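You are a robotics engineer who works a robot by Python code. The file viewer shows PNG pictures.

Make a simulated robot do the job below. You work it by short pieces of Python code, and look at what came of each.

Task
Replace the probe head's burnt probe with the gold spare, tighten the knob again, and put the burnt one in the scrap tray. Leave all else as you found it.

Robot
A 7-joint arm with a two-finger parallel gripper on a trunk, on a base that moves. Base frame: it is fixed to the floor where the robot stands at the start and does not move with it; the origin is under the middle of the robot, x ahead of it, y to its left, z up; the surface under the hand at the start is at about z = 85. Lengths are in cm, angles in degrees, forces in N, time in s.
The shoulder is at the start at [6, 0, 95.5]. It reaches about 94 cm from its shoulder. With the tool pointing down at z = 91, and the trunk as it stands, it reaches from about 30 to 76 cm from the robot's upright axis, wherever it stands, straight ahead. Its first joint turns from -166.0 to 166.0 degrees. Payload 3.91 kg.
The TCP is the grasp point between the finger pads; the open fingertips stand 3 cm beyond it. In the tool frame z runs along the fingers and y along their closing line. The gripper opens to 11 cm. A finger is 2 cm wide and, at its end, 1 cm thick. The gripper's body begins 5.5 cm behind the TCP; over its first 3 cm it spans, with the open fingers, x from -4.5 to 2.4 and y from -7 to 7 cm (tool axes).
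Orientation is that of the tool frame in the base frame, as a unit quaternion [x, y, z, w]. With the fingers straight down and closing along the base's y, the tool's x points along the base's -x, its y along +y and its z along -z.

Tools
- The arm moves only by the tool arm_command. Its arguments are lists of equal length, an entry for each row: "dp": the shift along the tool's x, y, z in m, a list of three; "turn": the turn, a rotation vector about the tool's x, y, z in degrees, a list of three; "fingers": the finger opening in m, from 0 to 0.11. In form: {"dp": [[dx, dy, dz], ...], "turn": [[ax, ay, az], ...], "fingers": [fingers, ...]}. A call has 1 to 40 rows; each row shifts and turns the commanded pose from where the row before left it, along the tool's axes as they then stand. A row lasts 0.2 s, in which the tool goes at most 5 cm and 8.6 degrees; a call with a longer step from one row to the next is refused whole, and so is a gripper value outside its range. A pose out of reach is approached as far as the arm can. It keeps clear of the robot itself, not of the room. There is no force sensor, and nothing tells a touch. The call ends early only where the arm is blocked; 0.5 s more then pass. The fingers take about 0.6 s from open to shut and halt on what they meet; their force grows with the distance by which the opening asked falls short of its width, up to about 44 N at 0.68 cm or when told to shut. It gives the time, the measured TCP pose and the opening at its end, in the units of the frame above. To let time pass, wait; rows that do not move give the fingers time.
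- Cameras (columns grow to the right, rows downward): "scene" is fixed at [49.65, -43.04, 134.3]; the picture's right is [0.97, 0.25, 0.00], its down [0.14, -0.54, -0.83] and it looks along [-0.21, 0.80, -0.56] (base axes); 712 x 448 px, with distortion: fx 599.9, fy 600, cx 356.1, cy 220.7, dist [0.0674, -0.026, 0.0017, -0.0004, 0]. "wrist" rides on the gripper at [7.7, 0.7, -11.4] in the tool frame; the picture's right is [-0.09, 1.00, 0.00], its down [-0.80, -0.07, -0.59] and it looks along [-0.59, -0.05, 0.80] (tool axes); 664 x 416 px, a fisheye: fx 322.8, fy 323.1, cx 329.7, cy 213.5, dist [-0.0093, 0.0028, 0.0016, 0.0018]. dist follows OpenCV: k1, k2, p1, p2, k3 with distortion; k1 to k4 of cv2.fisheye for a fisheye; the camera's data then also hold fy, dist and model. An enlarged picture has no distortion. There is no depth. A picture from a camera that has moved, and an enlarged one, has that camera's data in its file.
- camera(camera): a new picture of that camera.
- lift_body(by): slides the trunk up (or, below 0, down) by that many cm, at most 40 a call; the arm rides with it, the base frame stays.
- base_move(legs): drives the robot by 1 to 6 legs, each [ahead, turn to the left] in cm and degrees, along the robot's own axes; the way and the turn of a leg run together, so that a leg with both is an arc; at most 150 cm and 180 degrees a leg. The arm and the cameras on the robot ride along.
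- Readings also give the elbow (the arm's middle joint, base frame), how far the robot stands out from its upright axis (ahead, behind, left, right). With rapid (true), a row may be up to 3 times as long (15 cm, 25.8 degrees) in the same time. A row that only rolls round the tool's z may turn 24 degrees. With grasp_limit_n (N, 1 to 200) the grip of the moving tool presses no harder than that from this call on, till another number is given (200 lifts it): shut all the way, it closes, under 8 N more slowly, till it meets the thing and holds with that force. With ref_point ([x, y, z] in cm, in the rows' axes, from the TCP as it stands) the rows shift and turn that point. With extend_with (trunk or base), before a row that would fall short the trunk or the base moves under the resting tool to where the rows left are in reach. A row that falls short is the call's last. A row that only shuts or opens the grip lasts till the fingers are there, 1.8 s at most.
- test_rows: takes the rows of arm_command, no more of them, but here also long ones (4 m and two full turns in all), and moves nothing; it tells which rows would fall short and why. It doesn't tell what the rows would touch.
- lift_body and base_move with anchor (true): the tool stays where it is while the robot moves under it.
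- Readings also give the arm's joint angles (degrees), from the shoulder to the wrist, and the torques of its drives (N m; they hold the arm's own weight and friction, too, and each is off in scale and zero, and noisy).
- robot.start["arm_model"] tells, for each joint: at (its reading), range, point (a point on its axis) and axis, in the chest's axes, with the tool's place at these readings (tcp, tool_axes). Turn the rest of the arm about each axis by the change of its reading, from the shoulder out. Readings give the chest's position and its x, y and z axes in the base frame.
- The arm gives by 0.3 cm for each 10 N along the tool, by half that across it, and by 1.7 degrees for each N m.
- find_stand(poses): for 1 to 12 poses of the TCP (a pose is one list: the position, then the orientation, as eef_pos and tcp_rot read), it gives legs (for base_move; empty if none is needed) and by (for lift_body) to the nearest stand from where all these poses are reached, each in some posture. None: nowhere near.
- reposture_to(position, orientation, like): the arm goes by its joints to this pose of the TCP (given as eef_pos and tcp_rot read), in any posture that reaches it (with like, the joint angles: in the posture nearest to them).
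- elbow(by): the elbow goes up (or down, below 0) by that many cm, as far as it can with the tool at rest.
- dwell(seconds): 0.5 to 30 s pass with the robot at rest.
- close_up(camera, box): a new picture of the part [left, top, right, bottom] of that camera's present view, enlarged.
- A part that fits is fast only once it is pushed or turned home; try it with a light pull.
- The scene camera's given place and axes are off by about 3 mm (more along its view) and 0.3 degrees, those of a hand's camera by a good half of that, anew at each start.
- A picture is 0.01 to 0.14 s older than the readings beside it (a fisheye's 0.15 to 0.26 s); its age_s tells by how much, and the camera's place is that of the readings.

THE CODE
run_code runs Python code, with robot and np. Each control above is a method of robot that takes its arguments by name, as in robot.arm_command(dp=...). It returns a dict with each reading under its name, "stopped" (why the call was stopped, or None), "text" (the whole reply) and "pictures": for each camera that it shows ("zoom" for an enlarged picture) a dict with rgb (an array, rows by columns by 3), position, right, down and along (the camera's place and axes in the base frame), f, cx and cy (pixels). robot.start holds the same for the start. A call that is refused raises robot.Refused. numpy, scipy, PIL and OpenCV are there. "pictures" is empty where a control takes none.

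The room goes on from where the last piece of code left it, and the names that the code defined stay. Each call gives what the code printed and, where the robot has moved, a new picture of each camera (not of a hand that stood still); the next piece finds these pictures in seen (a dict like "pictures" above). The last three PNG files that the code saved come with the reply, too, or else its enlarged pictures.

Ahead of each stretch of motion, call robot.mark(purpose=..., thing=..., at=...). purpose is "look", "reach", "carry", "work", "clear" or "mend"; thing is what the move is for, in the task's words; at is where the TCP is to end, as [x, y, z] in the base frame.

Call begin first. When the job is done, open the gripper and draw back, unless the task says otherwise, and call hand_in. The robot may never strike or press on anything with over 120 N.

Request:
begin()

```text
The code runs in /workdir/runs/start0.
time_s: 0.0
eef_pos: [29.97, 28.38, 105.43]
tcp_rot: [0.0, 1.0, 0.0, 0.0]
gripper_width: 11.0
joint angles: [-19.6, -1.9, 29.6, 110.3, 1.0, 71.3, 48.9]
joint torques: [-0.28, -8.55, -0.06, -7.36, 0.04, 0.04, -0.06]
elbow: [7.2, 2.35, 133.77]
trunk travel left (down, up): [-40.0, 21.0]
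robot x, y, heading: [0.07, 0.17, 0.2]
stands out: [35.3, 25.0, 35.4, 25.8]
chest position: [-0.03, 0.11, 95.52]
chest axes: [[1.0, 0.0, 0.0], [0.0, 1.0, -0.0001], [0.0, 0.0001, 1.0]]
at 0 s; pictures: scene, wrist
```

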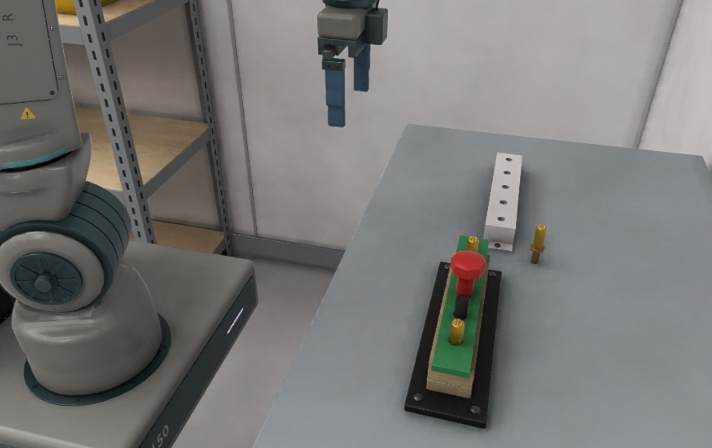

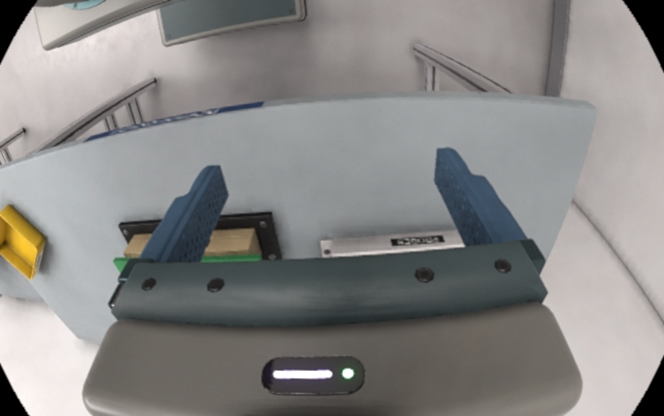

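```python
import numpy as np
from PIL import Image
print(robot.start.keys())
print(robot.start['arm_model'])
for k,v in robot.start['pictures'].items():
    print(k,{a:b for a,b in v.items() if a!='rgb'})
r=robot.close_up(camera='scene',box=[380,210,600,440])
print(r['text'])
print({a:b for a,b in r['pictures']['zoom'].items() if a!='rgb'}, r['pictures']['zoom']['rgb'].shape)
r2=robot.close_up(camera='scene',box=[440,140,600,280])
r3=robot.close_up(camera='scene',box=[410,225,520,365])
```

```text
dict_keys(['stopped', 'text', 'time_s', 'eef_pos', 'tcp_rot', 'gripper_width', 'joint angles', 'joint torques', 'elbow', 'trunk travel left (down, up)', 'robot x, y, heading', 'stands out', 'chest position', 'chest axes', 'pictures', 'arm_model'])
{'at': [-19.56, -1.88, 29.64, 110.3, 0.98, 71.33, 48.88], 'range': [[-164.0, 164.0], [-84.0, 118.0], [-147.0, 147.0], [2.0, 147.0], [-164.0, 164.0], [-115.0, 115.0], [-172.0, 172.0]], 'point': [[6.0, -0.01, -15.99], [6.0, -0.01, 0.01], [5.65, -0.14, 11.4], [7.29, 2.42, 38.09], [15.02, 11.37, 38.09], [29.85, 28.35, 30.48], [29.85, 28.36, 23.48]], 'axis': [[0.0, 0.0001, -1.0], [-0.3348, 0.9423, 0.0001], [-0.0309, -0.0111, 0.9995], [-0.7567, 0.6536, -0.0161], [0.6232, 0.7136, -0.32], [-0.7532, 0.6578, 0.0001], [0.0, 0.0002, -1.0]], 'slides': [False, False, False, False, False, False, False], 'tcp': [29.85, 28.36, 9.98], 'tool_axes': [[-1.0, 0.0002, 0.0], [0.0002, 1.0, 0.0002], [0.0, 0.0002, -1.0]]}
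scene {'position': array([ 49.65, -43.04, 134.3 ]), 'right': array([0.967 , 0.2547, 0.    ]), 'down': array([ 0.1423, -0.5402, -0.8294]), 'along': array([-0.2113,  0.802 , -0.5586]), 'f': 599.9, 'cx': 356.1, 'cy': 220.7, 'fy': 600.0, 'dist': array([ 0.0674, -0.026 ,  0.0017, -0.0004,  0.    ]), 'model': 'radial', 'age_s': 0.095}
wrist {'position': array([ 22.04,  29.13, 116.87]), 'right': array([0.0875, 0.9962, 0.    ]), 'down': array([ 0.8009, -0.0703,  0.5947]), 'along': array([ 0.5923, -0.052 , -0.8039]), 'f': 322.8, 'cx': 329.7, 'cy': 213.5, 'fy': 323.1, 'dist': array([-0.0093,  0.0028,  0.0016,  0.0018]), 'model': 'fisheye', 'age_s': 0.252}
1.97 times; it has an f, cx and cy of its own
{'position': array([ 49.65, -43.04, 134.3 ]), 'right': array([0.967 , 0.2547, 0.    ]), 'down': array([ 0.1423, -0.5402, -0.8294]), 'along': array([-0.2113,  0.802 , -0.5586]), 'f': 1182.4, 'cx': 94.5, 'cy': 21.1, 'age_s': 0.095} (449, 712, 3)
at 0 s; pictures: 002_zoom.png, 003_zoom.png, 004_zoom.png
```

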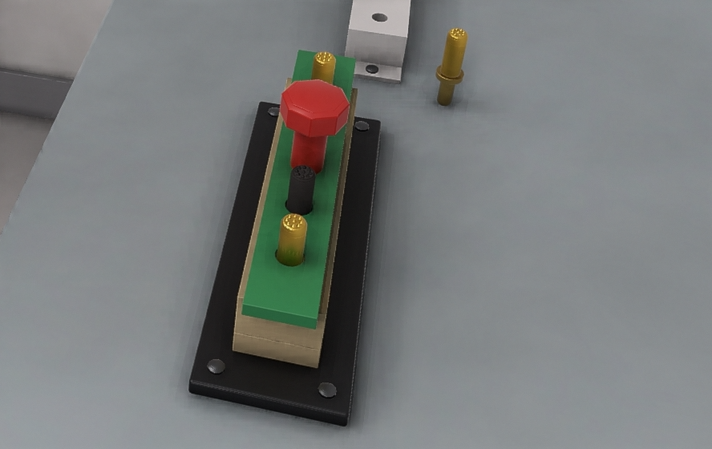

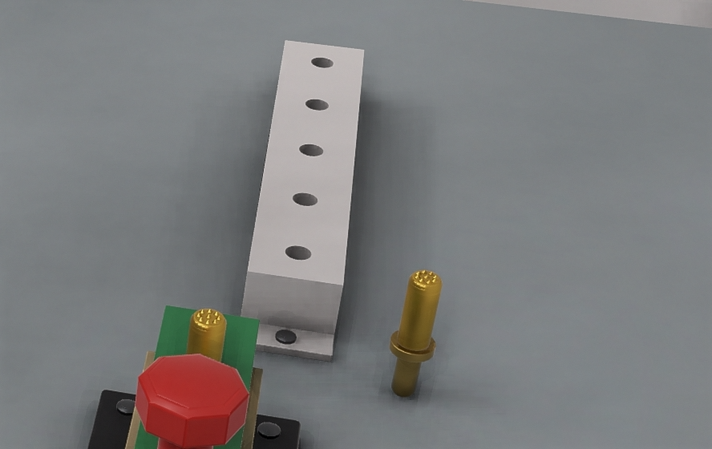

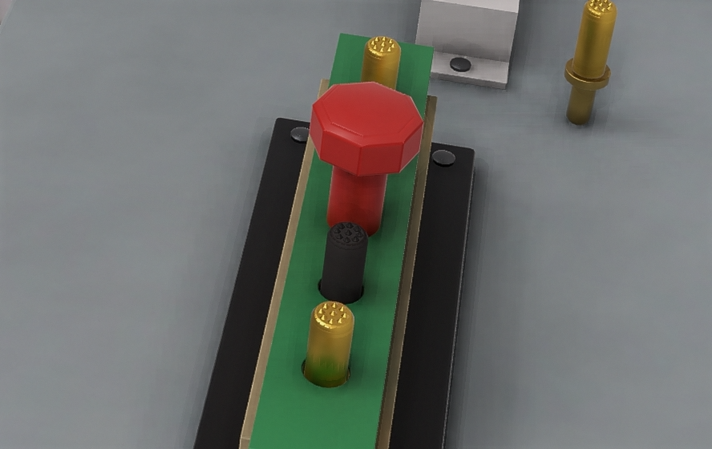

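```python
r=robot.close_up(camera='scene',box=[500,210,580,275])
r=robot.close_up(camera='scene',box=[410,300,510,410])
r=robot.close_up(camera='wrist',box=[90,180,330,300])
```

```text
at 0 s; pictures: 005_zoom.png, 006_zoom.png, 007_zoom.png
```

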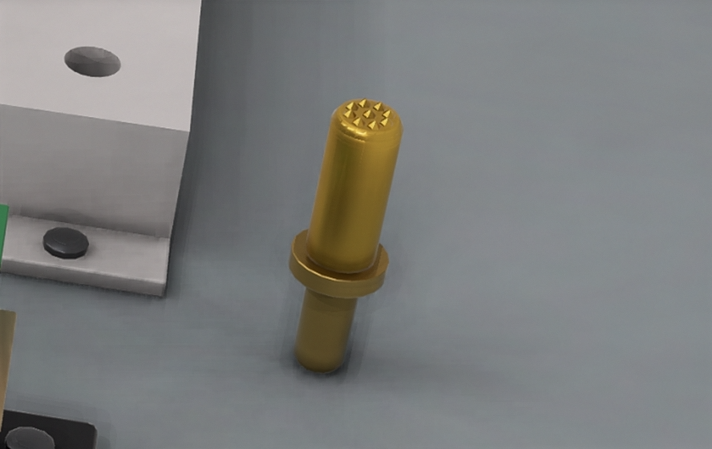

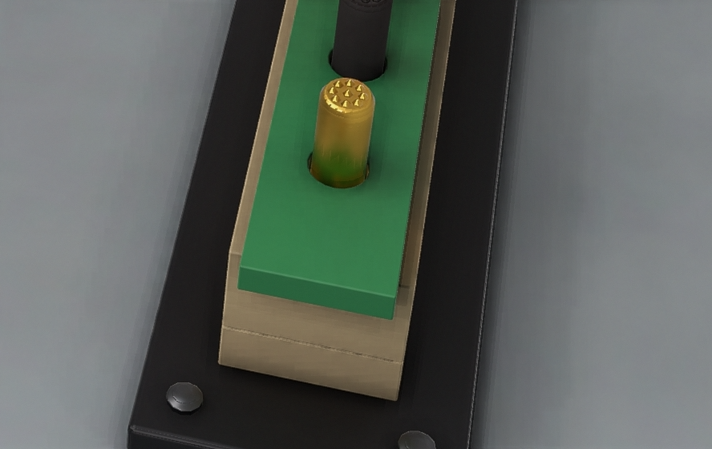

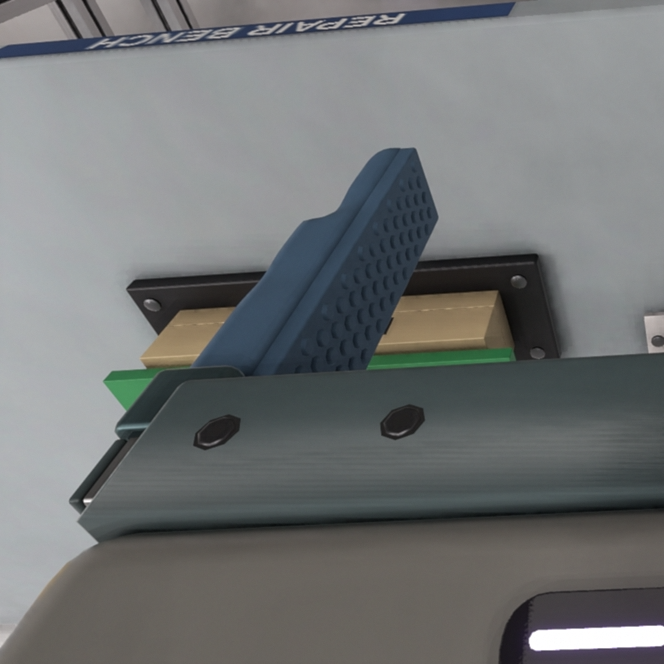

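```python
r=robot.close_up(camera='wrist',box=[310,200,480,290])
r=robot.close_up(camera='wrist',box=[0,170,130,310])
r=robot.close_up(camera='wrist',box=[60,80,290,170])
```

```text
at 0 s; pictures: 008_zoom.png, 009_zoom.png, 010_zoom.png
```

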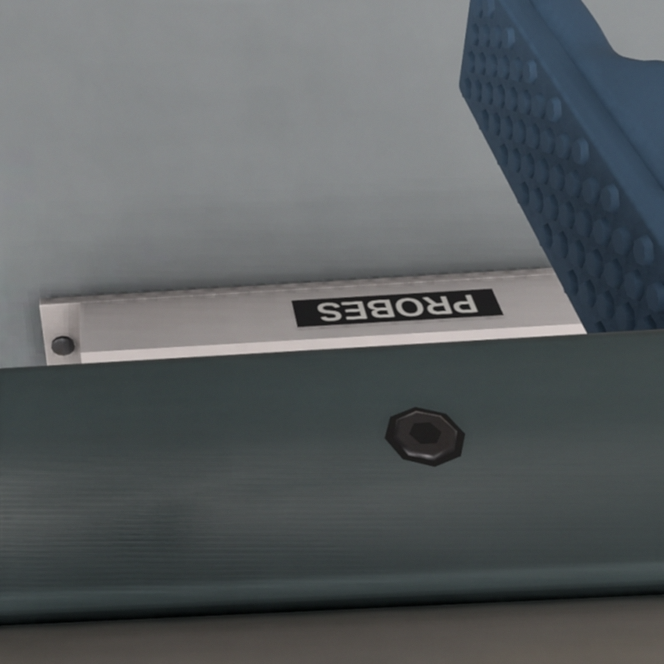

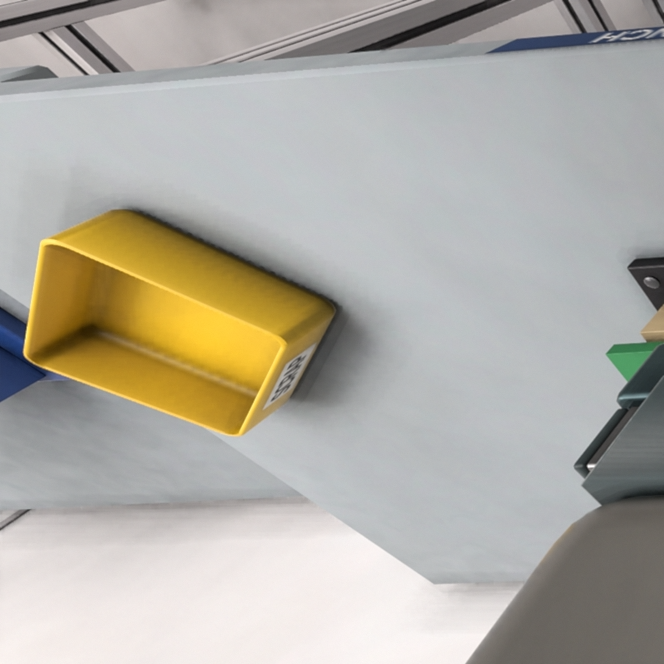

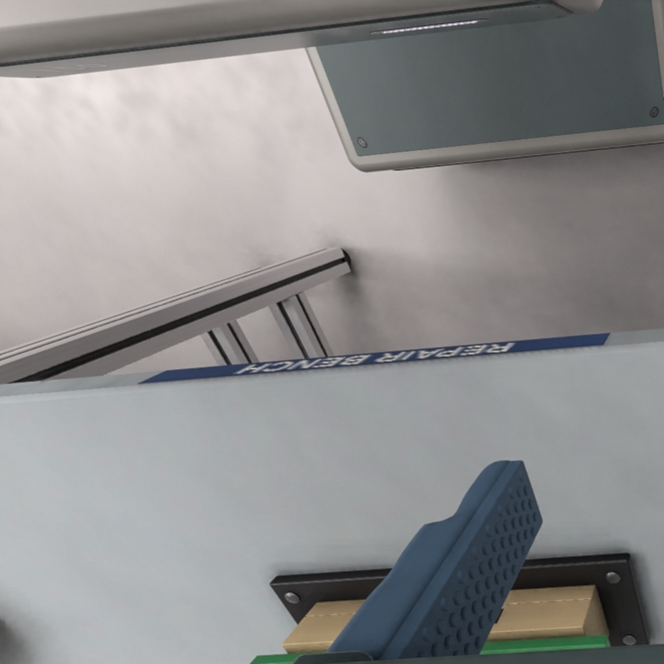

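```python
import cv2
from scipy.spatial.transform import Rotation as Rot
def ray(p,u,v):
    f=p['f']; fy=p.get('fy',f)
    if 'dist' in p and p.get('model')=='fisheye':
        K=np.array([[f,0,p['cx']],[0,fy,p['cy']],[0,0,1.]])
        x,y=cv2.fisheye.undistortPoints(np.array([[[u,v]]],float),K,np.array(p['dist'],float))[0,0]
    elif 'dist' in p:
        K=np.array([[f,0,p['cx']],[0,fy,p['cy']],[0,0,1.]])
        x,y=cv2.undistortPoints(np.array([[[u,v]]],float),K,np.array(p['dist'],float))[0,0]
    else:
        x,y=(u-p['cx'])/f,(v-p['cy'])/fy
    d=np.array(p['along'])+x*np.array(p['right'])+y*np.array(p['down'])
    return np.array(p['position'],float),d/np.linalg.norm(d)
def onz(p,u,v,z):
    o,d=ray(p,u,v); return o+d*(z-o[2])/d[2]
def proj(p,X):
    X=np.atleast_2d(np.array(X,float))-np.array(p['position'])
    c=np.stack([X@np.array(p['right']),X@np.array(p['down']),X@np.array(p['along'])],1)
    f=p['f']; fy=p.get('fy',f)
    K=np.array([[f,0,p['cx']],[0,fy,p['cy']],[0,0,1.]])
    if p.get('model')=='fisheye':
        return cv2.fisheye.projectPoints(c[None],np.zeros(3),np.zeros(3),K,np.array(p['dist'],float))[0][0]
    if 'dist' in p:
        return cv2.projectPoints(c,np.zeros(3),np.zeros(3),K,np.array(p['dist'],float))[0][:,0]
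    return np.stack([f*c[:,0]/c[:,2]+p['cx'],fy*c[:,1]/c[:,2]+p['cy']],1)
def tri(*rays):
    A=np.zeros((3,3));b=np.zeros(3)
    for o,d in rays:
        M=np.eye(3)-np.outer(d,d);A+=M;b+=M@o
    X=np.linalg.solve(A,b)
    return X,[float(np.linalg.norm(np.cross(X-o,d))) for o,d in rays]
np.set_printoptions(precision=2,suppress=True)
def zoom(cam,box):
    return robot.close_up(camera=cam,box=box)['pictures']['zoom']
z2=zoom('scene',[380,210,600,440]); z7=zoom('wrist',[90,180,330,300]); z8=zoom('wrist',[310,200,480,290])
print({a:b for a,b in z7.items() if a!='rgb'})
for s,w in [((215.5,367),(152,305)),((274,112),(518,282)),((362,125),(537,353))]:
    print(tri(ray(z2,*s),ray(z7,*w)))
print(tri(ray(z2,372,69),ray(z8,62,345)))
```

```text
{'position': array([ 22.04,  29.13, 116.87]), 'right': array([0.09, 1.  , 0.  ]), 'down': array([ 0.8 , -0.07,  0.59]), 'along': array([ 0.59, -0.05, -0.8 ]), 'f': 695.1, 'cx': 663.2, 'cy': 257.3, 'age_s': 0.252}
(array([45.46, -2.7 , 86.11]), [0.07117066419619855, 0.0711706641962196])
(array([45.57, 18.82, 86.19]), [0.07770181358722919, 0.07770181358723297])
(array([51.18, 18.83, 86.21]), [0.014649008856398107, 0.014649008856401663])
(array([51.43, 26.19, 85.51]), [0.0263581397040536, 0.026358139704060157])
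at 0 s; pictures: 011_zoom.png, 012_zoom.png, 013_zoom.png
```

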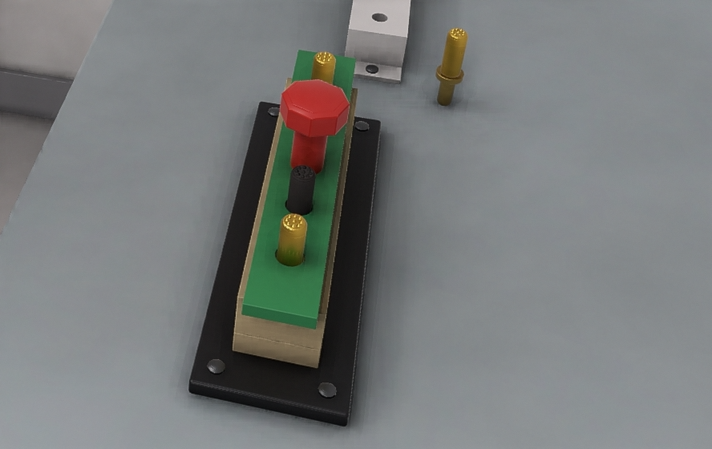

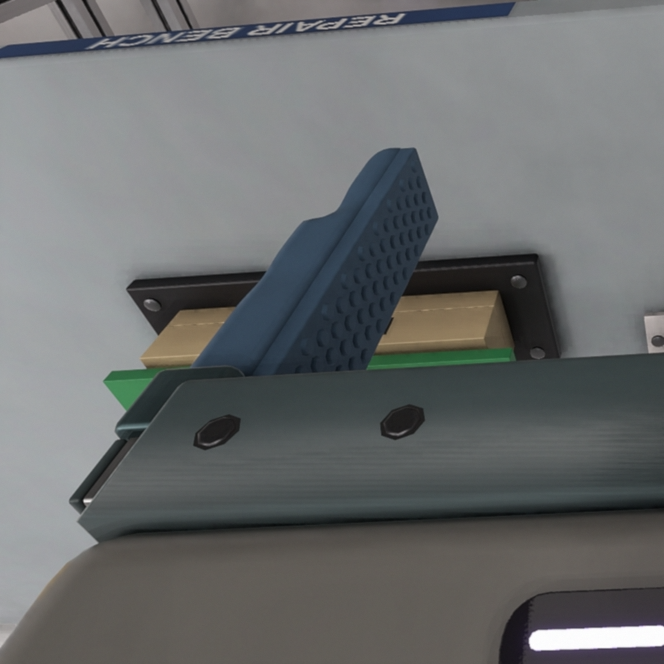

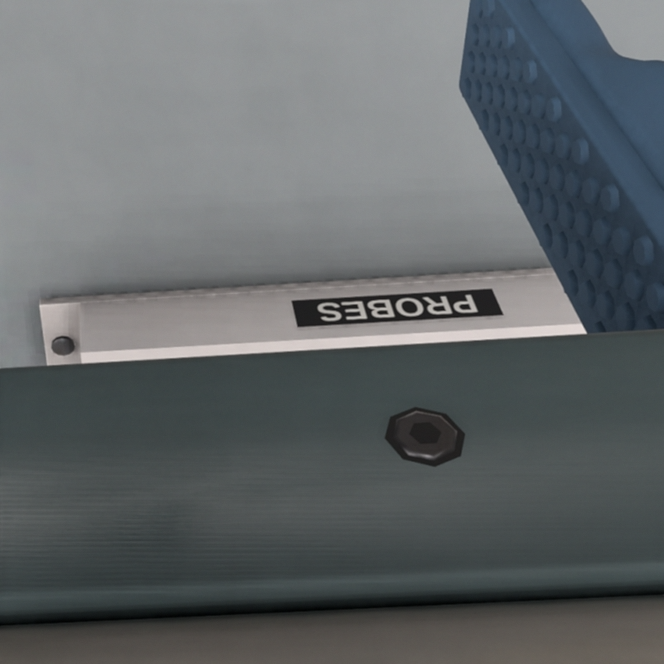

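```python
def ony(p,u,v,y):
    o,d=ray(p,u,v); return o+d*(y-o[1])/d[1]
def onx(p,u,v,x):
    o,d=ray(p,u,v); return o+d*(x-o[0])/d[0]
z6=zoom('scene',[410,300,510,410]); z4=zoom('scene',[410,225,520,365]); z5=zoom('scene',[500,210,580,275])
print('base near corners',onz(z2,189,391,85),onz(z2,346,425,85),onz(z2,191,380,86),onz(z2,348,413,86))
a=onz(z6,219,363,86);b=onz(z6,398,400,86);print('block bottom',a,b)
print('block top', ony(z6,229,252,a[1]), ony(z6,412,287,b[1]))
print('green corner tri', tri(ray(z6,239,267),ray(z7,104,375)), tri(ray(z6,238,289),ray(z7,110,371)))
print('block corner tri', tri(ray(z6,229,252),ray(z7,141,361)), tri(ray(z6,219,363),ray(z7,180,310)))
print('far green', tri(ray(z4,339,34),ray(z7,515,361)), 'far block',tri(ray(z4,321,80),ray(z7,488,346)))
print('spare foot',onz(z5,321,358,85))
```

```text
base near corners [44.26 -3.67 85.  ] [52.17 -3.71 85.  ] [44.33 -3.77 86.  ] [52.15 -3.78 86.  ]
block bottom [46.05 -1.33 86.  ] [50.45 -1.35 86.  ]
block top [46.04 -1.33 89.92] [50.37 -1.35 89.96]
green corner tri (array([46.35, -2.75, 90.96]), [0.07471094191849512, 0.07471094191850401]) (array([46.47, -2.89, 90.45]), [0.011819484647943228, 0.01181948464797481])
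block corner tri (array([46.15, -1.33, 90.02]), [0.1295699073007373, 0.1295699073007309]) (array([46.08, -1.34, 86.03]), [0.02517920289569721, 0.025179202895692965])
far green (array([46.7 , 19.21, 91.17]), [0.2016392256185338, 0.20163922561853462]) far block (array([46.38, 17.6 , 90.12]), [0.30045622894528373, 0.3004562289452823])
spare foot [56.44 24.33 85.  ]
at 0 s; pictures: 014_zoom.png, 015_zoom.png, 016_zoom.png
```

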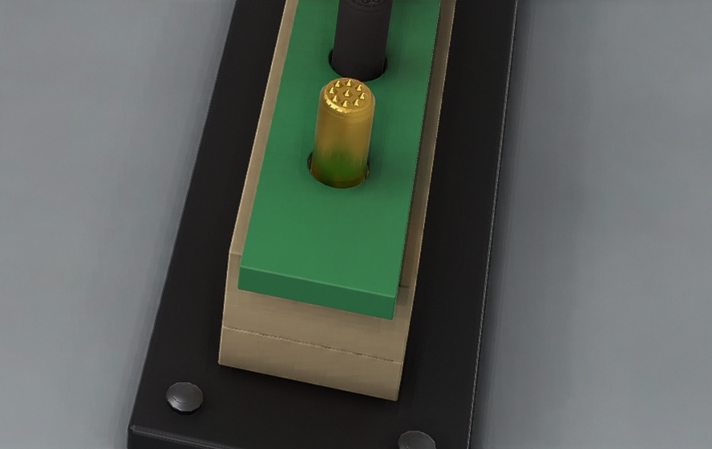

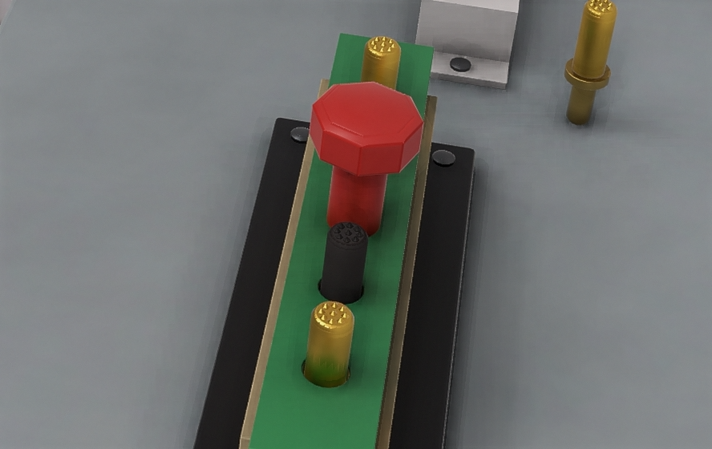

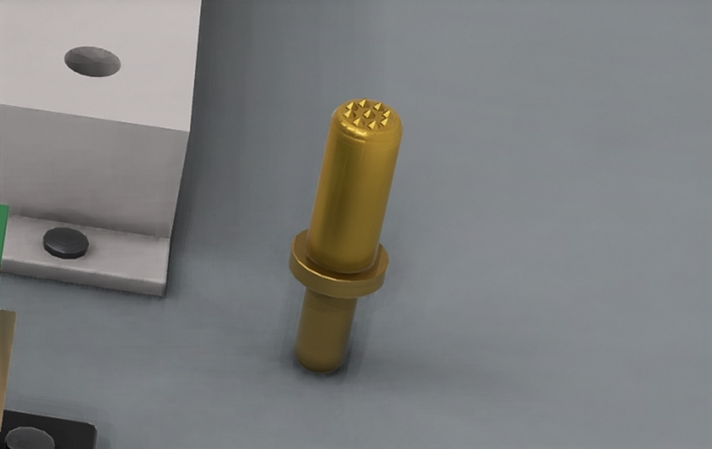

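```python
for n,uv in dict(c1=(239,267),c2=(397,295)).items(): print(n,onz(z6,*uv,91))
for n,uv in dict(f1=(339,34),f2=(434,46),h1=(326.5,370),h2=(341,286),h1l=(302,368),h1r=(351,372),stemL=(328,217),stemR=(382,222)).items(): print(n,onz(z4,*uv,91))
h1=onz(z4,326.5,370,91);h2=onz(z4,341,286,91)
print('p1 top',ony(z4,333,315,h1[1]),'p2 top',ony(z4,347,234,h2[1]))
print('knob top',ony(z4,367,113,8.05), 'knobL',ony(z4,311,110,8.05),ony(z4,423,118,8.05))
print('far probe top', onz(z4,383,46,94.1))
f=onz(z5,321,358,85)
for n,uv in dict(top=(367,115),topL=(332,116),topR=(403,125),collarL=(290,252),collarR=(389,262),tailL=(295,350),tailR=(346,357),collarbotL=(290,268)).items(): print(n,ony(z5,*uv,f[1]))
z3=zoom('scene',[440,140,600,280])
a=onz(z3,334,334,85.4); print(a, ony(z3,344,283,a[1]))
for uv in [(298,253),(305,199),(311,150),(317,104),(322,63)]: print(onz(z3,*uv,88.6))
zk=zoom('scene',[440,240,500,320])
```

```text
c1 [46.42 -2.74 91.  ]
c2 [50.04 -2.66 91.  ]
f1 [46.54 19.21 91.  ]
f2 [50.16 19.34 91.  ]
h1 [48.27  1.09 91.  ]
h2 [48.26  5.   91.  ]
h1l [47.52  0.98 91.  ]
h1r [49.01  1.2  91.  ]
stemL [47.44  8.32 91.  ]
stemR [49.24  8.53 91.  ]
p1 top [48.25  1.09 93.31] p2 top [48.24  5.   93.23]
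knob top [48.29  8.05 95.83] knobL [46.49  8.05 95.61] [50.06  8.05 95.98]
far probe top [48.37 14.41 94.1 ]
top [56.36 24.33 90.67]
topL [55.75 24.33 90.54]
topR [57.02 24.33 90.56]
collarL [55.49 24.33 87.36]
collarR [57.29 24.33 87.46]
tailL [55.94 24.33 85.1 ]
tailR [56.89 24.33 85.11]
collarbotL [55.55 24.33 86.99]
[53.41 27.06 85.4 ] [53.44 27.06 88.07]
[51.41 28.05 88.6 ]
[51.44 32.52 88.6 ]
[51.46 36.93 88.6 ]
[51.5  41.41 88.6 ]
[51.52 45.72 88.6 ]
at 0 s; pictures: 017_zoom.png, 018_zoom.png
```

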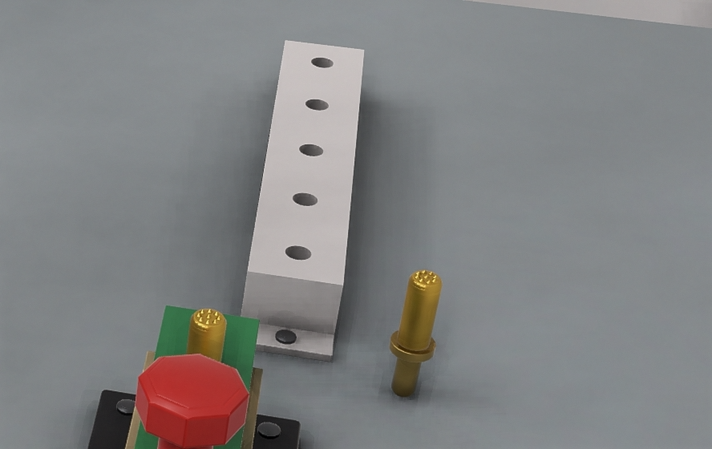

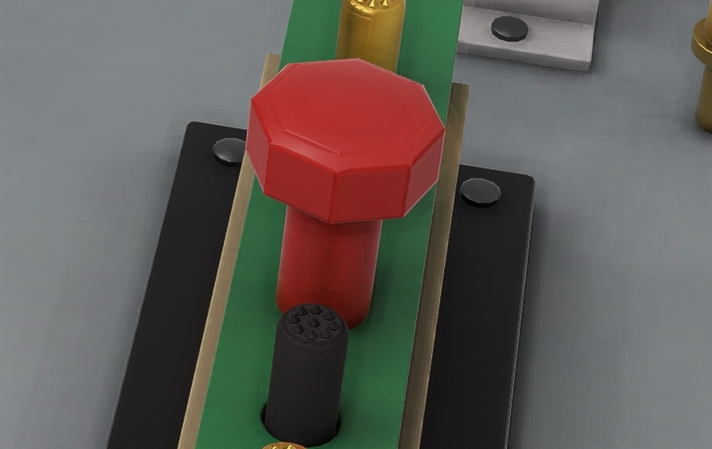

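```python
V=np.array([onz(zk,*uv,95.75) for uv in [(251,100),(288,64),(359,59),(424,86),(445,128),(410,166),(333,171),(268,142)]])
c=V.mean(0);print(c); print(np.linalg.norm((V-c)[:,:2],axis=1)); ang=np.degrees(np.arctan2((V-c)[:,1],(V-c)[:,0]));print(ang, ang%45)
print('head underside', ony(zk,331,224,V[6][1]))

R0=Rot.from_quat([0,1,0,0])
def Ryaw(yaw): return Rot.from_euler('z',yaw,degrees=True)*R0
def yaw_of(q):
    m=Rot.from_quat(q).as_matrix(); return np.degrees(np.arctan2(-m[0,1],m[1,1]))
class S: pass
st=S(); st.p=np.array(robot.start['eef_pos'],float); st.yaw=0.; st.f=11.; st.last=robot.start; st.log=[]
def rows_from(poses,p=None,yaw=None):
    p=st.p.copy() if p is None else p; yaw=st.yaw if yaw is None else yaw
    dp=[];tn=[];fi=[]
    for q,y,f in poses:
        d=Ryaw(yaw).inv().apply(np.array(q)-p)/100
        dp.append([float(x) for x in d]); tn.append([0.,0.,float(-(y-yaw))]); fi.append(float(min(max(f/100,0),0.11)))
        p=np.array(q,float);yaw=y
    return dict(dp=dp,turn=tn,fingers=fi)
def ease(n,r=0.25):
    t=(np.arange(n)+0.5)/n; v=np.minimum(1,np.minimum(t,1-t)/r) if n>2 else np.ones(n)
    v=0.15+0.85*v
    s=np.cumsum(v); return s/s[-1]
def path(wps,yaw=None,f=None,v=3.5,w=8.0,rad=3.0,p0=None,y0=None,f0=None,yspan=(0,1),fspan=(0,1)):
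    p0=st.p if p0 is None else np.array(p0,float); y0=st.yaw if y0 is None else y0; f0=st.f if f0 is None else f0
    yaw=y0 if yaw is None else yaw; f=f0 if f is None else f
    P=[p0]+[np.array(x,float) for x in wps]; pts=[P[0]]
    for i in range(1,len(P)-1):
        a,b,c=P[i-1],P[i],P[i+1]; la=np.linalg.norm(b-a);lc=np.linalg.norm(c-b)
        A=b+(a-b)/la*min(rad,la*(0.5 if i>1 else 0.9));C=b+(c-b)/lc*min(rad,lc*(0.5 if i<len(P)-2 else 0.9))
        for t in np.linspace(0,1,12): pts.append((1-t)**2*A+2*t*(1-t)*b+t*t*C)
    pts.append(P[-1]); pts=np.array(pts)
    s=np.r_[0,np.cumsum(np.linalg.norm(np.diff(pts,axis=0),axis=1)+1e-9)]
    for n in range(1,200):
        e=ease(n); ee=np.r_[0,e]
        ey=np.clip((ee-yspan[0])/(yspan[1]-yspan[0]),0,1); ef=np.clip((ee-fspan[0])/(fspan[1]-fspan[0]),0,1)
        if np.diff(ee).max()*s[-1]<=v and np.diff(ey).max()*abs(yaw-y0)<=w: break
    return [(np.array([np.interp(x*s[-1],s,pts[:,k]) for k in range(3)]),y0+(yaw-y0)*a,f0+(f-f0)*b) for x,a,b in zip(e,ey[1:],ef[1:])]
def show(r):
    e=Rot.from_quat(r['tcp_rot']); tilt=np.degrees(np.arccos(np.clip(-e.as_matrix()[2,2],-1,1)))
    print('t',r['time_s'],'pos',r['eef_pos'],'cmd',st.p,'yaw %.1f (cmd %.1f) tilt %.2f'%(yaw_of(r['tcp_rot']),st.yaw,tilt),'w',r['gripper_width'],'stop',r['stopped'])
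    print('  q',r['joint angles'],'tau',r['joint torques'])
def run(poses,**kw):
    for i in range(0,len(poses),40):
        ch=poses[i:i+40]
        r=robot.arm_command(**rows_from(ch),**kw)
        st.p=np.array(ch[-1][0],float);st.yaw=ch[-1][1];st.f=ch[-1][2];st.last=r;st.log.append(r)
        show(r)
        if r['stopped']: print(r['text']); break
    return r
ps=path([[48.3,8.15,103]],yaw=-150,f=6)
print(len(ps)); print(robot.test_rows(**rows_from(ps))['text'])
```

```text
[48.3   8.15 95.75]
[1.78 1.78 1.77 1.8  1.8  1.8  1.77 1.8 ]
[-178.93  134.54   88.7    43.16    0.99  -44.94  -92.25 -137.18] [ 1.07 44.54 43.7  43.16  0.99  0.06 42.75 42.82]
head underside [48.31  6.38 94.52]
24
every row is in reach
at 0 s; pictures: scene, wrist
```

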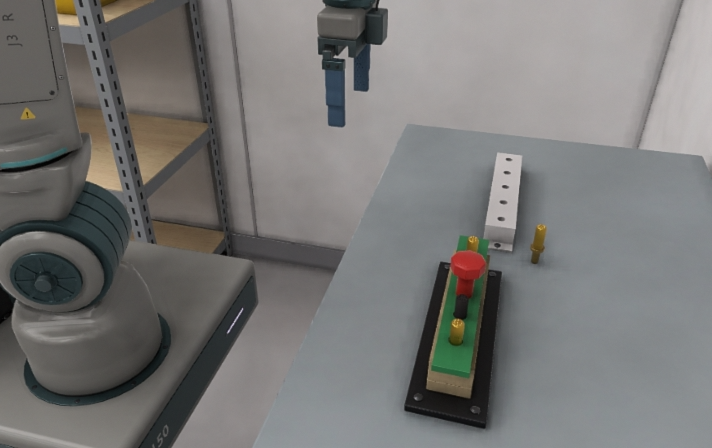

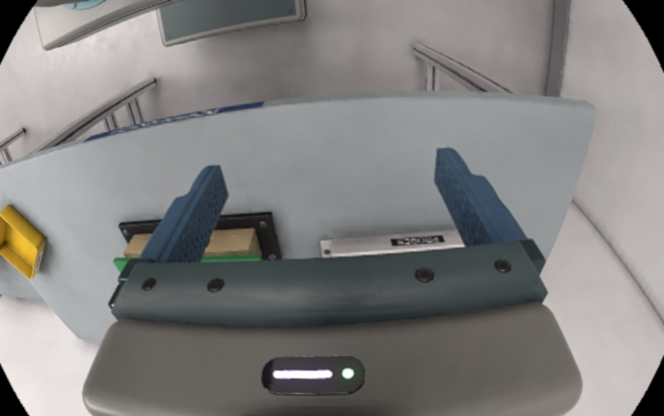

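```python
robot.mark(purpose='reach',thing='knob',at=[48.3,8.15,97.2])
r=run(ps)
A1=r['pictures']
print(r['text'])
```

```text
t 5.5 pos [48.16, 8.11, 102.98] cmd [ 48.3    8.15 103.  ] yaw -150.3 (cmd -150.0) tilt 0.23 w 6.02 stop None
  q [-2.6, 8.1, 9.2, 103.2, -1.4, 69.0, 162.5] tau [-0.24, -13.72, 0.5, -7.19, 0.03, -0.05, -0.11]
time_s: 5.5
eef_pos: [48.16, 8.11, 102.98]
tcp_rot: [0.967, 0.256, -0.002, 0.0]
gripper_width: 6.02
joint angles: [-2.6, 8.1, 9.2, 103.2, -1.4, 69.0, 162.5]
joint torques: [-0.24, -13.72, 0.5, -7.19, 0.03, -0.05, -0.11]
elbow: [15.17, 1.11, 132.43]
joints allow a turn about the tool's z of: [10.0, -340.0]
trunk travel left (down, up): [-40.0, 21.0]
robot x, y, heading: [0.07, 0.17, 0.2]
stands out: [57.9, 25.0, 25.8, 25.8]
chest position: [-0.03, 0.1, 95.52]
chest axes: [[1.0, 0.0, 0.0], [0.0, 1.0, -0.0001], [0.0, 0.0001, 1.0]]
at 6 s; pictures: scene, wrist
```

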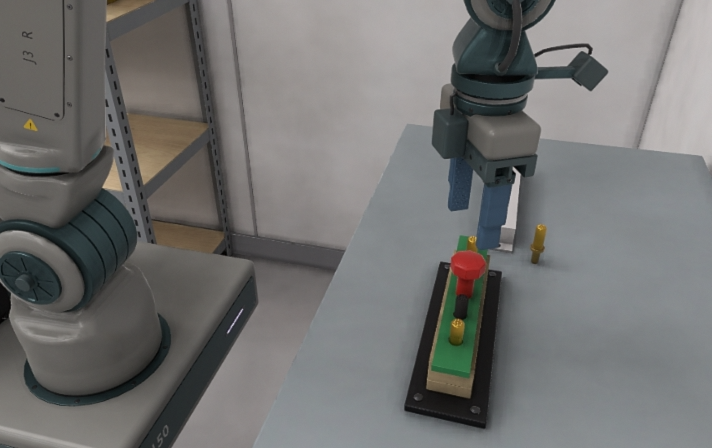

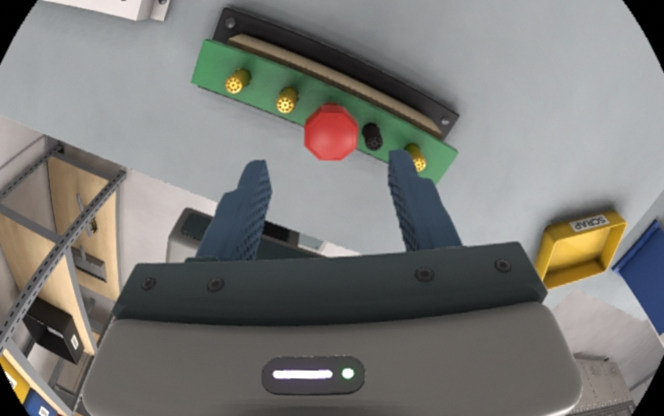

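```python
wa=zoom('wrist',[270,70,400,200]); wb=zoom('wrist',[180,0,470,200]); sa=zoom('scene',[420,140,560,290])
print({a:b for a,b in wa.items() if a!='rgb'})
```

```text
{'position': array([ 55.08,  11.42, 114.32]), 'right': array([ 0.42, -0.91,  0.  ]), 'down': array([-0.73, -0.33,  0.6 ]), 'along': array([-0.54, -0.25, -0.8 ]), 'f': 1496.7, 'cx': 304.1, 'cy': 726.7, 'age_s': 0.248}
at 6 s; pictures: 023_zoom.png, 024_zoom.png, 025_zoom.png
```

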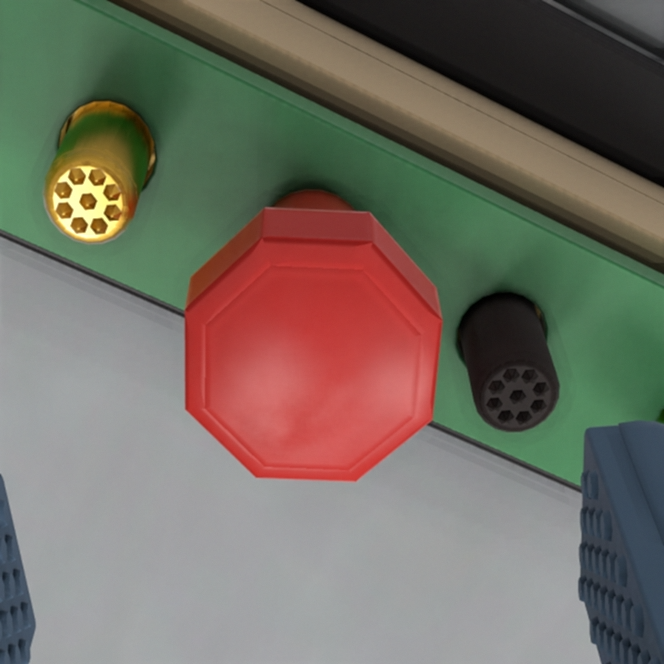

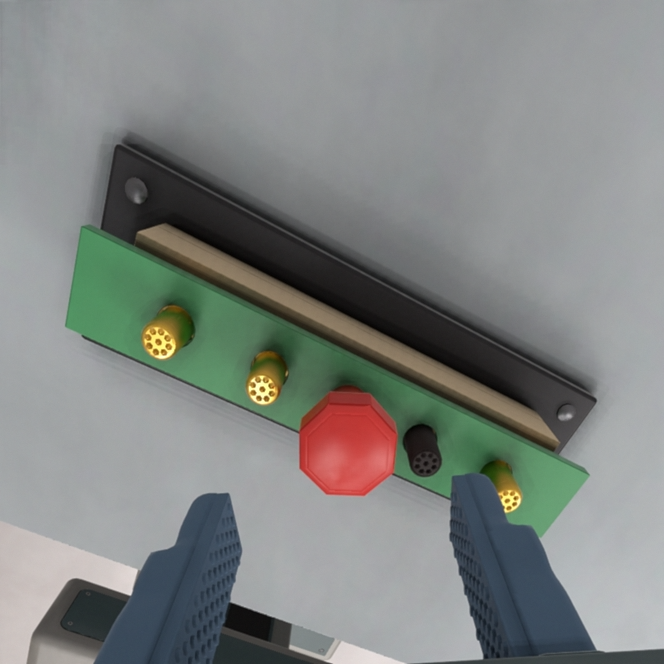

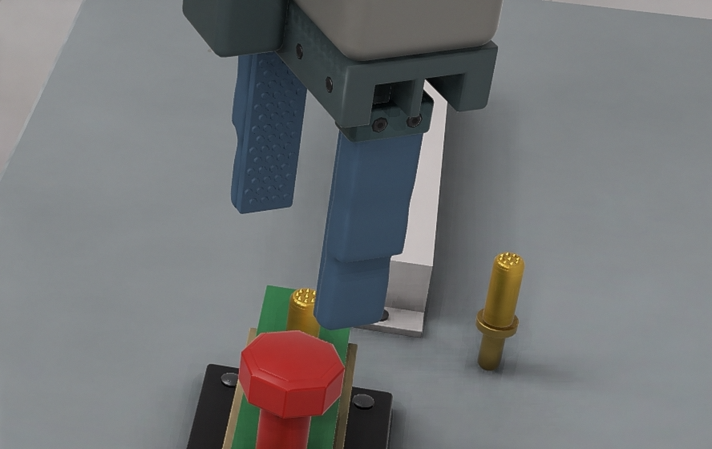

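```python
kw_=[(263,238),(372,242),(442,319),(433,421),(357,481),(256,477),(186,409),(186,311)]
ks_=[(251,100),(288,64),(359,59),(424,86),(445,128),(410,166),(333,171),(268,142)]
W=np.array([onz(wa,*uv,95.75) for uv in kw_]);cw=W.mean(0);print(cw,np.linalg.norm((W-cw)[:,:2],axis=1),np.degrees(np.arctan2((W-cw)[:,1],(W-cw)[:,0])))
T=[]
for i,w in enumerate(W):
    j=np.argmin(np.linalg.norm((V-c)-(w-cw),axis=1)); X,e=tri(ray(wa,*kw_[i]),ray(zk,*ks_[j])); T.append(X); print(X,e[0])
print('knob',np.mean(T,0))
print('burnt',tri(ray(wa,518,396),ray(zk,314,323)))
print('p1',tri(ray(wb,509,500),ray(z4,333,315)))
print('p4',tri(ray(wb,160,342),ray(z4,383,45)))
print('p3',onz(wa,88,201,93.5))
print('screws',tri(ray(wb,136,189),ray(z2,362,125)),tri(ray(wb,566,412),ray(z2,327,389)))
print('plate',[onz(wb,*uv,91) for uv in [(82,229),(65,325),(589,475)]])
def toolpt(r,x): return np.array(r['eef_pos'])+Rot.from_quat(r['tcp_rot']).apply(x)
for x in [(1,3,3),(-1,3,3),(1,-3,3),(-1,-3,3)]: print(x,proj(sa,toolpt(r,x)),proj(wb,toolpt(r,x)))
```

```text
[47.95  8.03 95.75] [1.79 1.79 1.79 1.81 1.79 1.79 1.79 1.78] [  44.73    0.12  -44.52  -91.02 -134.83  179.38  134.62   90.01]
[49.45  9.27 95.9 ] 0.1721244477646902
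[49.95  8.04 95.92] 0.15360094261580653
[49.42  6.79 95.88] 0.15267987907635985
[48.11  6.25 95.91] 0.12717437340541898
[46.89  6.79 95.92] 0.11194581635044554
[46.39  8.05 95.89] 0.14711293373818254
[46.93  9.29 95.92] 0.1438403092887185
[48.19  9.79 95.93] 0.164198342875636
knob [48.17  8.03 95.91]
burnt (array([48.14,  4.66, 93.64]), [0.15492669624424896, 0.15492669624424898])
p1 (array([48.13,  0.83, 93.61]), [0.13681613299739923, 0.13681613299740733])
p4 (array([48.23, 15.07, 93.75]), [0.12770943062773904, 0.12770943062774112])
p3 [47.97 11.42 93.5 ]
screws (array([51.04, 18.67, 86.36]), [0.13112433608948804, 0.13112433608947613]) (array([50.87, -2.74, 86.21]), [0.13938171511759573, 0.13938171511759603])
plate [array([49.69, 18.94, 91.  ]), array([46.27, 19.01, 91.  ]), array([49.61, -3.01, 91.  ])]
(1, 3, 3) [[367.3  306.49]] [[456.7  463.28]]
(-1, 3, 3) [[310.29 315.7 ]] [[454.69 527.69]]
(1, -3, 3) [[292.06 209.09]] [[236.59 481.19]]
(-1, -3, 3) [[238.91 216.92]] [[250.06 543.17]]
at 6 s; pictures: none, as the robot has not moved
```

```python
obs=[dict(r=r,cmd=(st.p.copy(),st.yaw),pics=dict(wa=wa,wb=wb,sa=sa))]
K=np.array([48.25,8.05])
ps=path([[*K,97.3]],yaw=-157.5,f=5,v=2.0)
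r=run(ps)
wc=zoom('wrist',[230,100,430,280]); sb=zoom('scene',[420,200,530,330])
obs.append(dict(r=r,cmd=(st.p.copy(),st.yaw),pics=dict(wc=wc,sb=sb)))
```

```text
t 7.1 pos [48.25, 7.96, 97.31] cmd [48.25  8.05 97.3 ] yaw -157.6 (cmd -157.5) tilt 0.11 w 5.01 stop None
  q [-3.5, 10.8, 8.1, 109.5, -1.8, 60.0, 169.9] tau [-0.31, -13.9, 0.28, -6.64, 0.01, -0.13, -0.1]
at 7 s; pictures: scene, wrist, 027_zoom.png, 028_zoom.png
```

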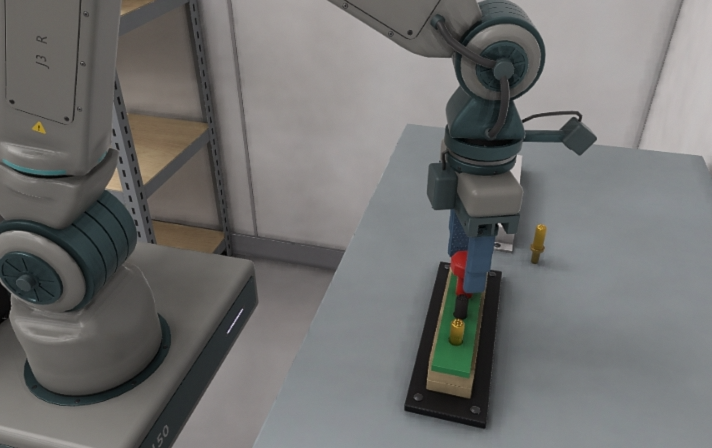

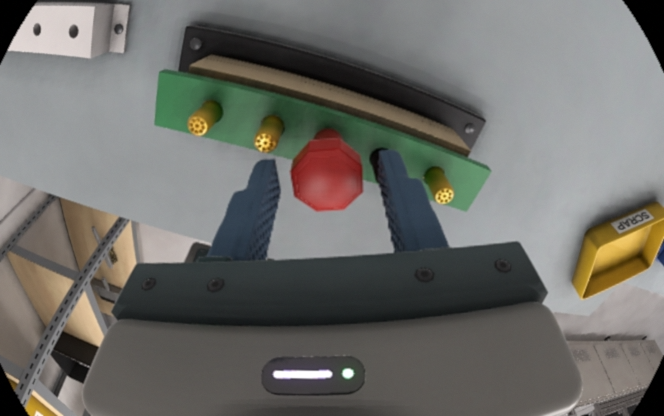

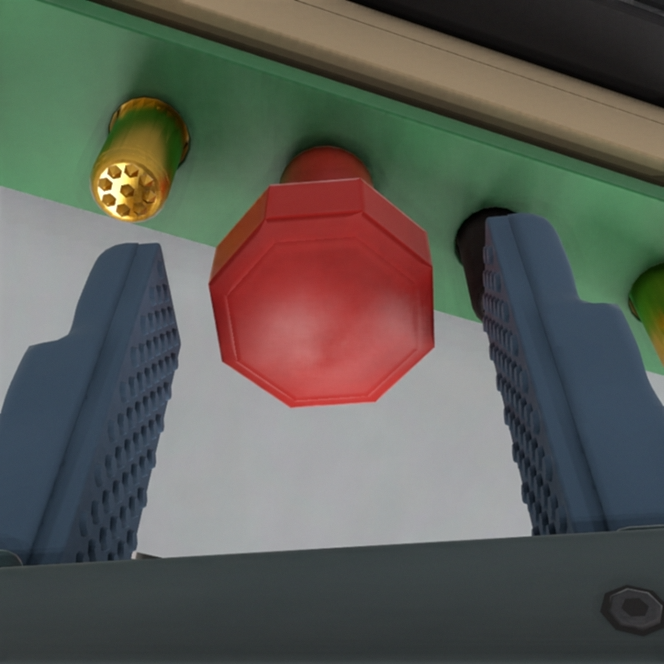

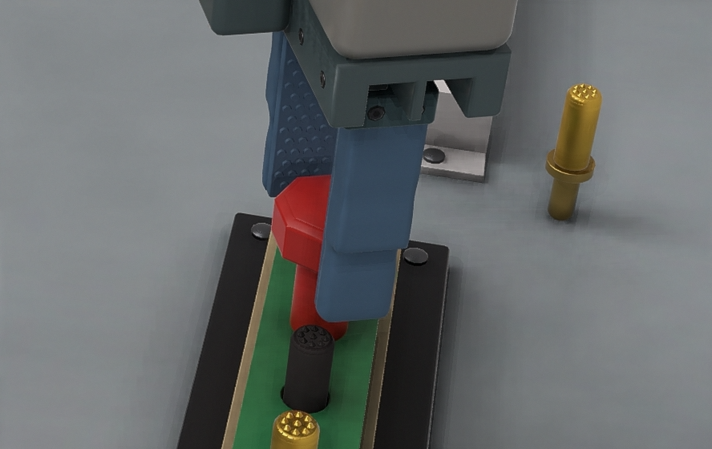

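```python
def totool(r,X): return Rot.from_quat(r['tcp_rot']).inv().apply(np.array(X)-np.array(r['eef_pos']))
zt=r['eef_pos'][2]-3
F=[totool(r,onz(wc,*uv,zt)) for uv in [(160,243),(181,346),(486,217),(484,320)]]
print(np.array(F),np.mean(F,0))
W=np.array([onz(wc,*uv,95.9) for uv in [(267,219),(362,211),(432,265),(434,347),(377,401),(291,406),(221,359),(209,285)]])
print(W.mean(0),totool(r,W.mean(0)),np.linalg.norm((W-W.mean(0))[:,:2],axis=1))
print(totool(r,wc['position']))
```

```text
[[ 0.58 -2.74  3.  ]
 [-1.41 -2.75  3.  ]
 [ 0.57  2.52  3.  ]
 [-1.35  2.5   3.  ]] [-0.4  -0.12  3.  ]
[48.14  8.05 95.9 ] [-0.07 -0.12  1.41] [1.78 1.8  1.8  1.8  1.82 1.79 1.8  1.79]
[  7.65   0.64 -11.56]
at 7 s; pictures: none, as the robot has not moved
```

```python
robot.mark(purpose='work',thing='knob',at=[48.25,8.05,97.4])
r=run([(st.p.copy(),st.yaw,0.)])
sc0=zoom('scene',[430,230,510,320])
def turn(dyaw,dz=0,w=20,f=None):
    n=1
    while (np.diff(np.r_[0,ease(n)]).max()*abs(dyaw)>w): n+=1
    return [(st.p+np.array([0,0,dz*e]),st.yaw+dyaw*e,st.f if f is None else f) for e in ease(n)]
r=run(turn(180,0,w=16))
wd=zoom('wrist',[200,20,460,280]); sc=zoom('scene',[430,230,510,320])
obs.append(dict(r=r,cmd=(st.p.copy(),st.yaw),pics=dict(wd=wd,sc=sc)))
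```

```text
t 8.0 pos [48.24, 7.96, 97.3] cmd [48.25  8.05 97.3 ] yaw -157.6 (cmd -157.5) tilt 0.11 w 3.44 stop None
  q [-3.5, 10.8, 8.1, 109.5, -1.8, 60.0, 170.0] tau [-0.4, -13.79, 0.47, -6.94, 0.06, -0.04, -0.08]
t 11.4 pos [48.45, 8.17, 97.37] cmd [48.25  8.05 97.3 ] yaw 22.6 (cmd 22.5) tilt 0.70 w 3.44 stop None
  q [15.8, 12.1, 30.4, 109.3, -7.1, 59.7, -5.1] tau [-0.09, -12.35, 1.28, -2.23, 0.2, 2.64, -0.13]
at 11 s; pictures: scene, wrist, 031_zoom.png, 033_zoom.png, 034_zoom.png
```

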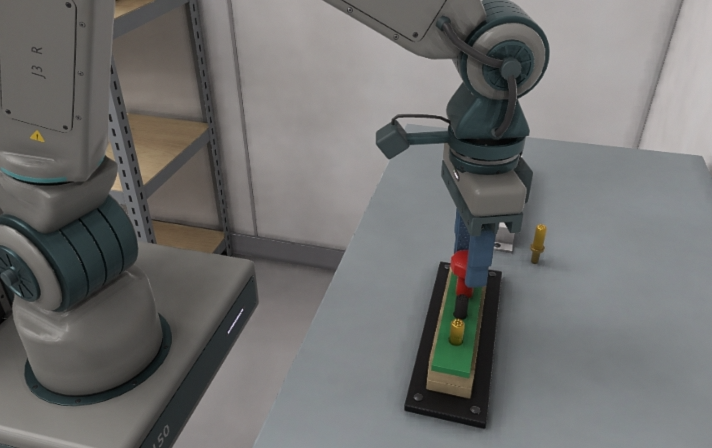

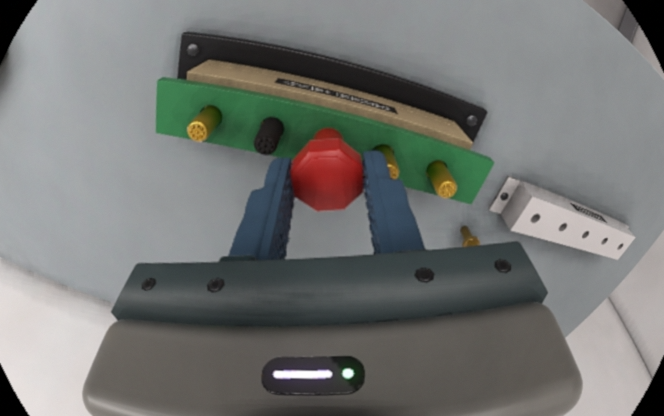

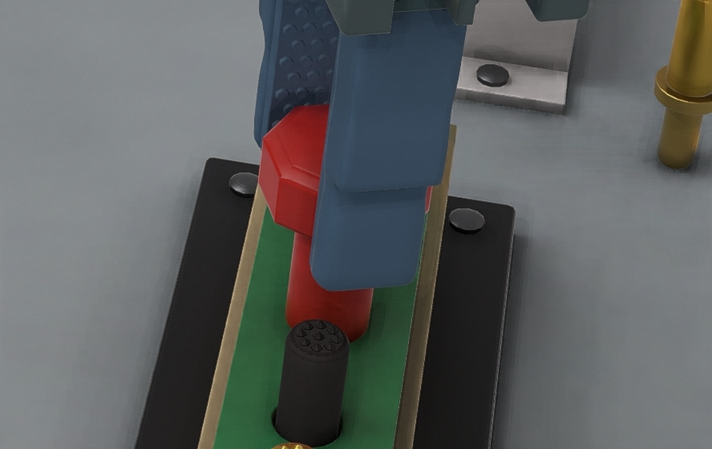

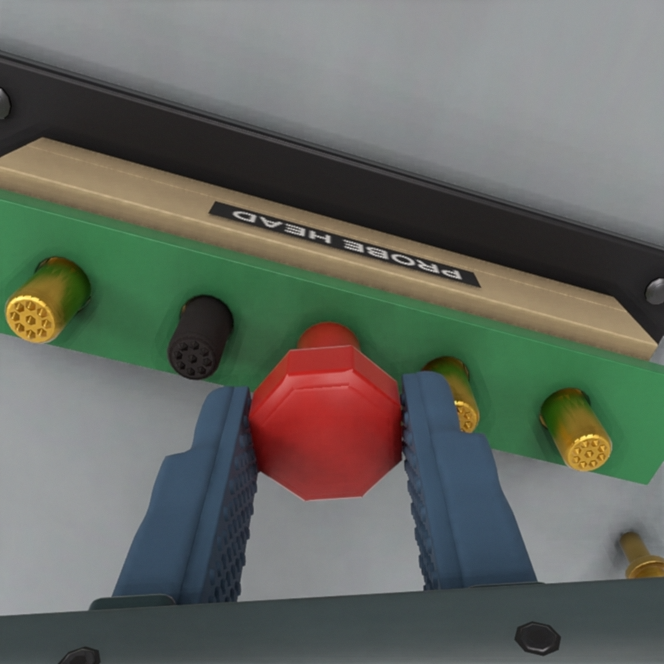

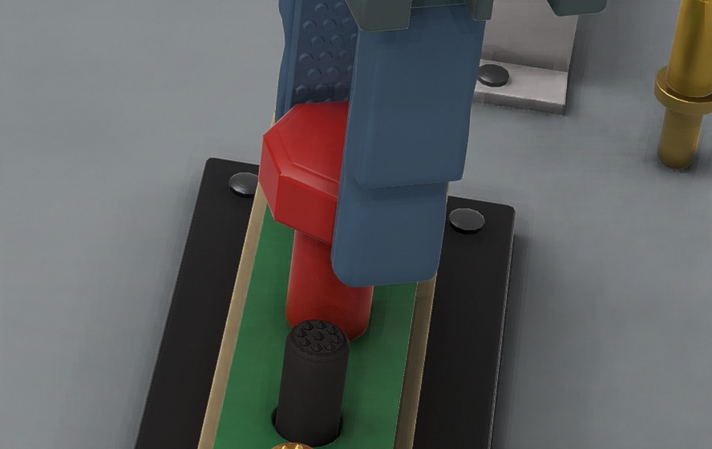

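```python
def turn2(dyaw,to,w=20,f=None):
    n=1
    while (np.diff(np.r_[0,ease(n)]).max()*abs(dyaw)>w): n+=1
    to=np.array(to,float)
    return [(st.p+(to-st.p)*e,st.yaw+dyaw*e,st.f if f is None else f) for e in ease(n)]
ps=turn2(157.5,[48.3,8.08,97.65],w=20)
print(robot.test_rows(**rows_from(ps))['text'])
r=run(ps)
we=zoom('wrist',[200,20,460,280]); sd=zoom('scene',[430,230,510,320])
obs.append(dict(r=r,cmd=(st.p.copy(),st.yaw),pics=dict(we=we,sd=sd)))
```

```text
every row is in reach
t 13.7 pos [47.99, 8.05, 97.4] cmd [48.3   8.08 97.65] yaw -179.9 (cmd 180.0) tilt 0.26 w 3.44 stop None
  q [37.1, 17.3, 56.8, 109.3, -16.1, 62.2, -153.9] tau [0.57, -12.99, 2.76, -9.12, -0.48, -0.14, -0.05]
at 14 s; pictures: scene, wrist, 038_zoom.png, 039_zoom.png
```

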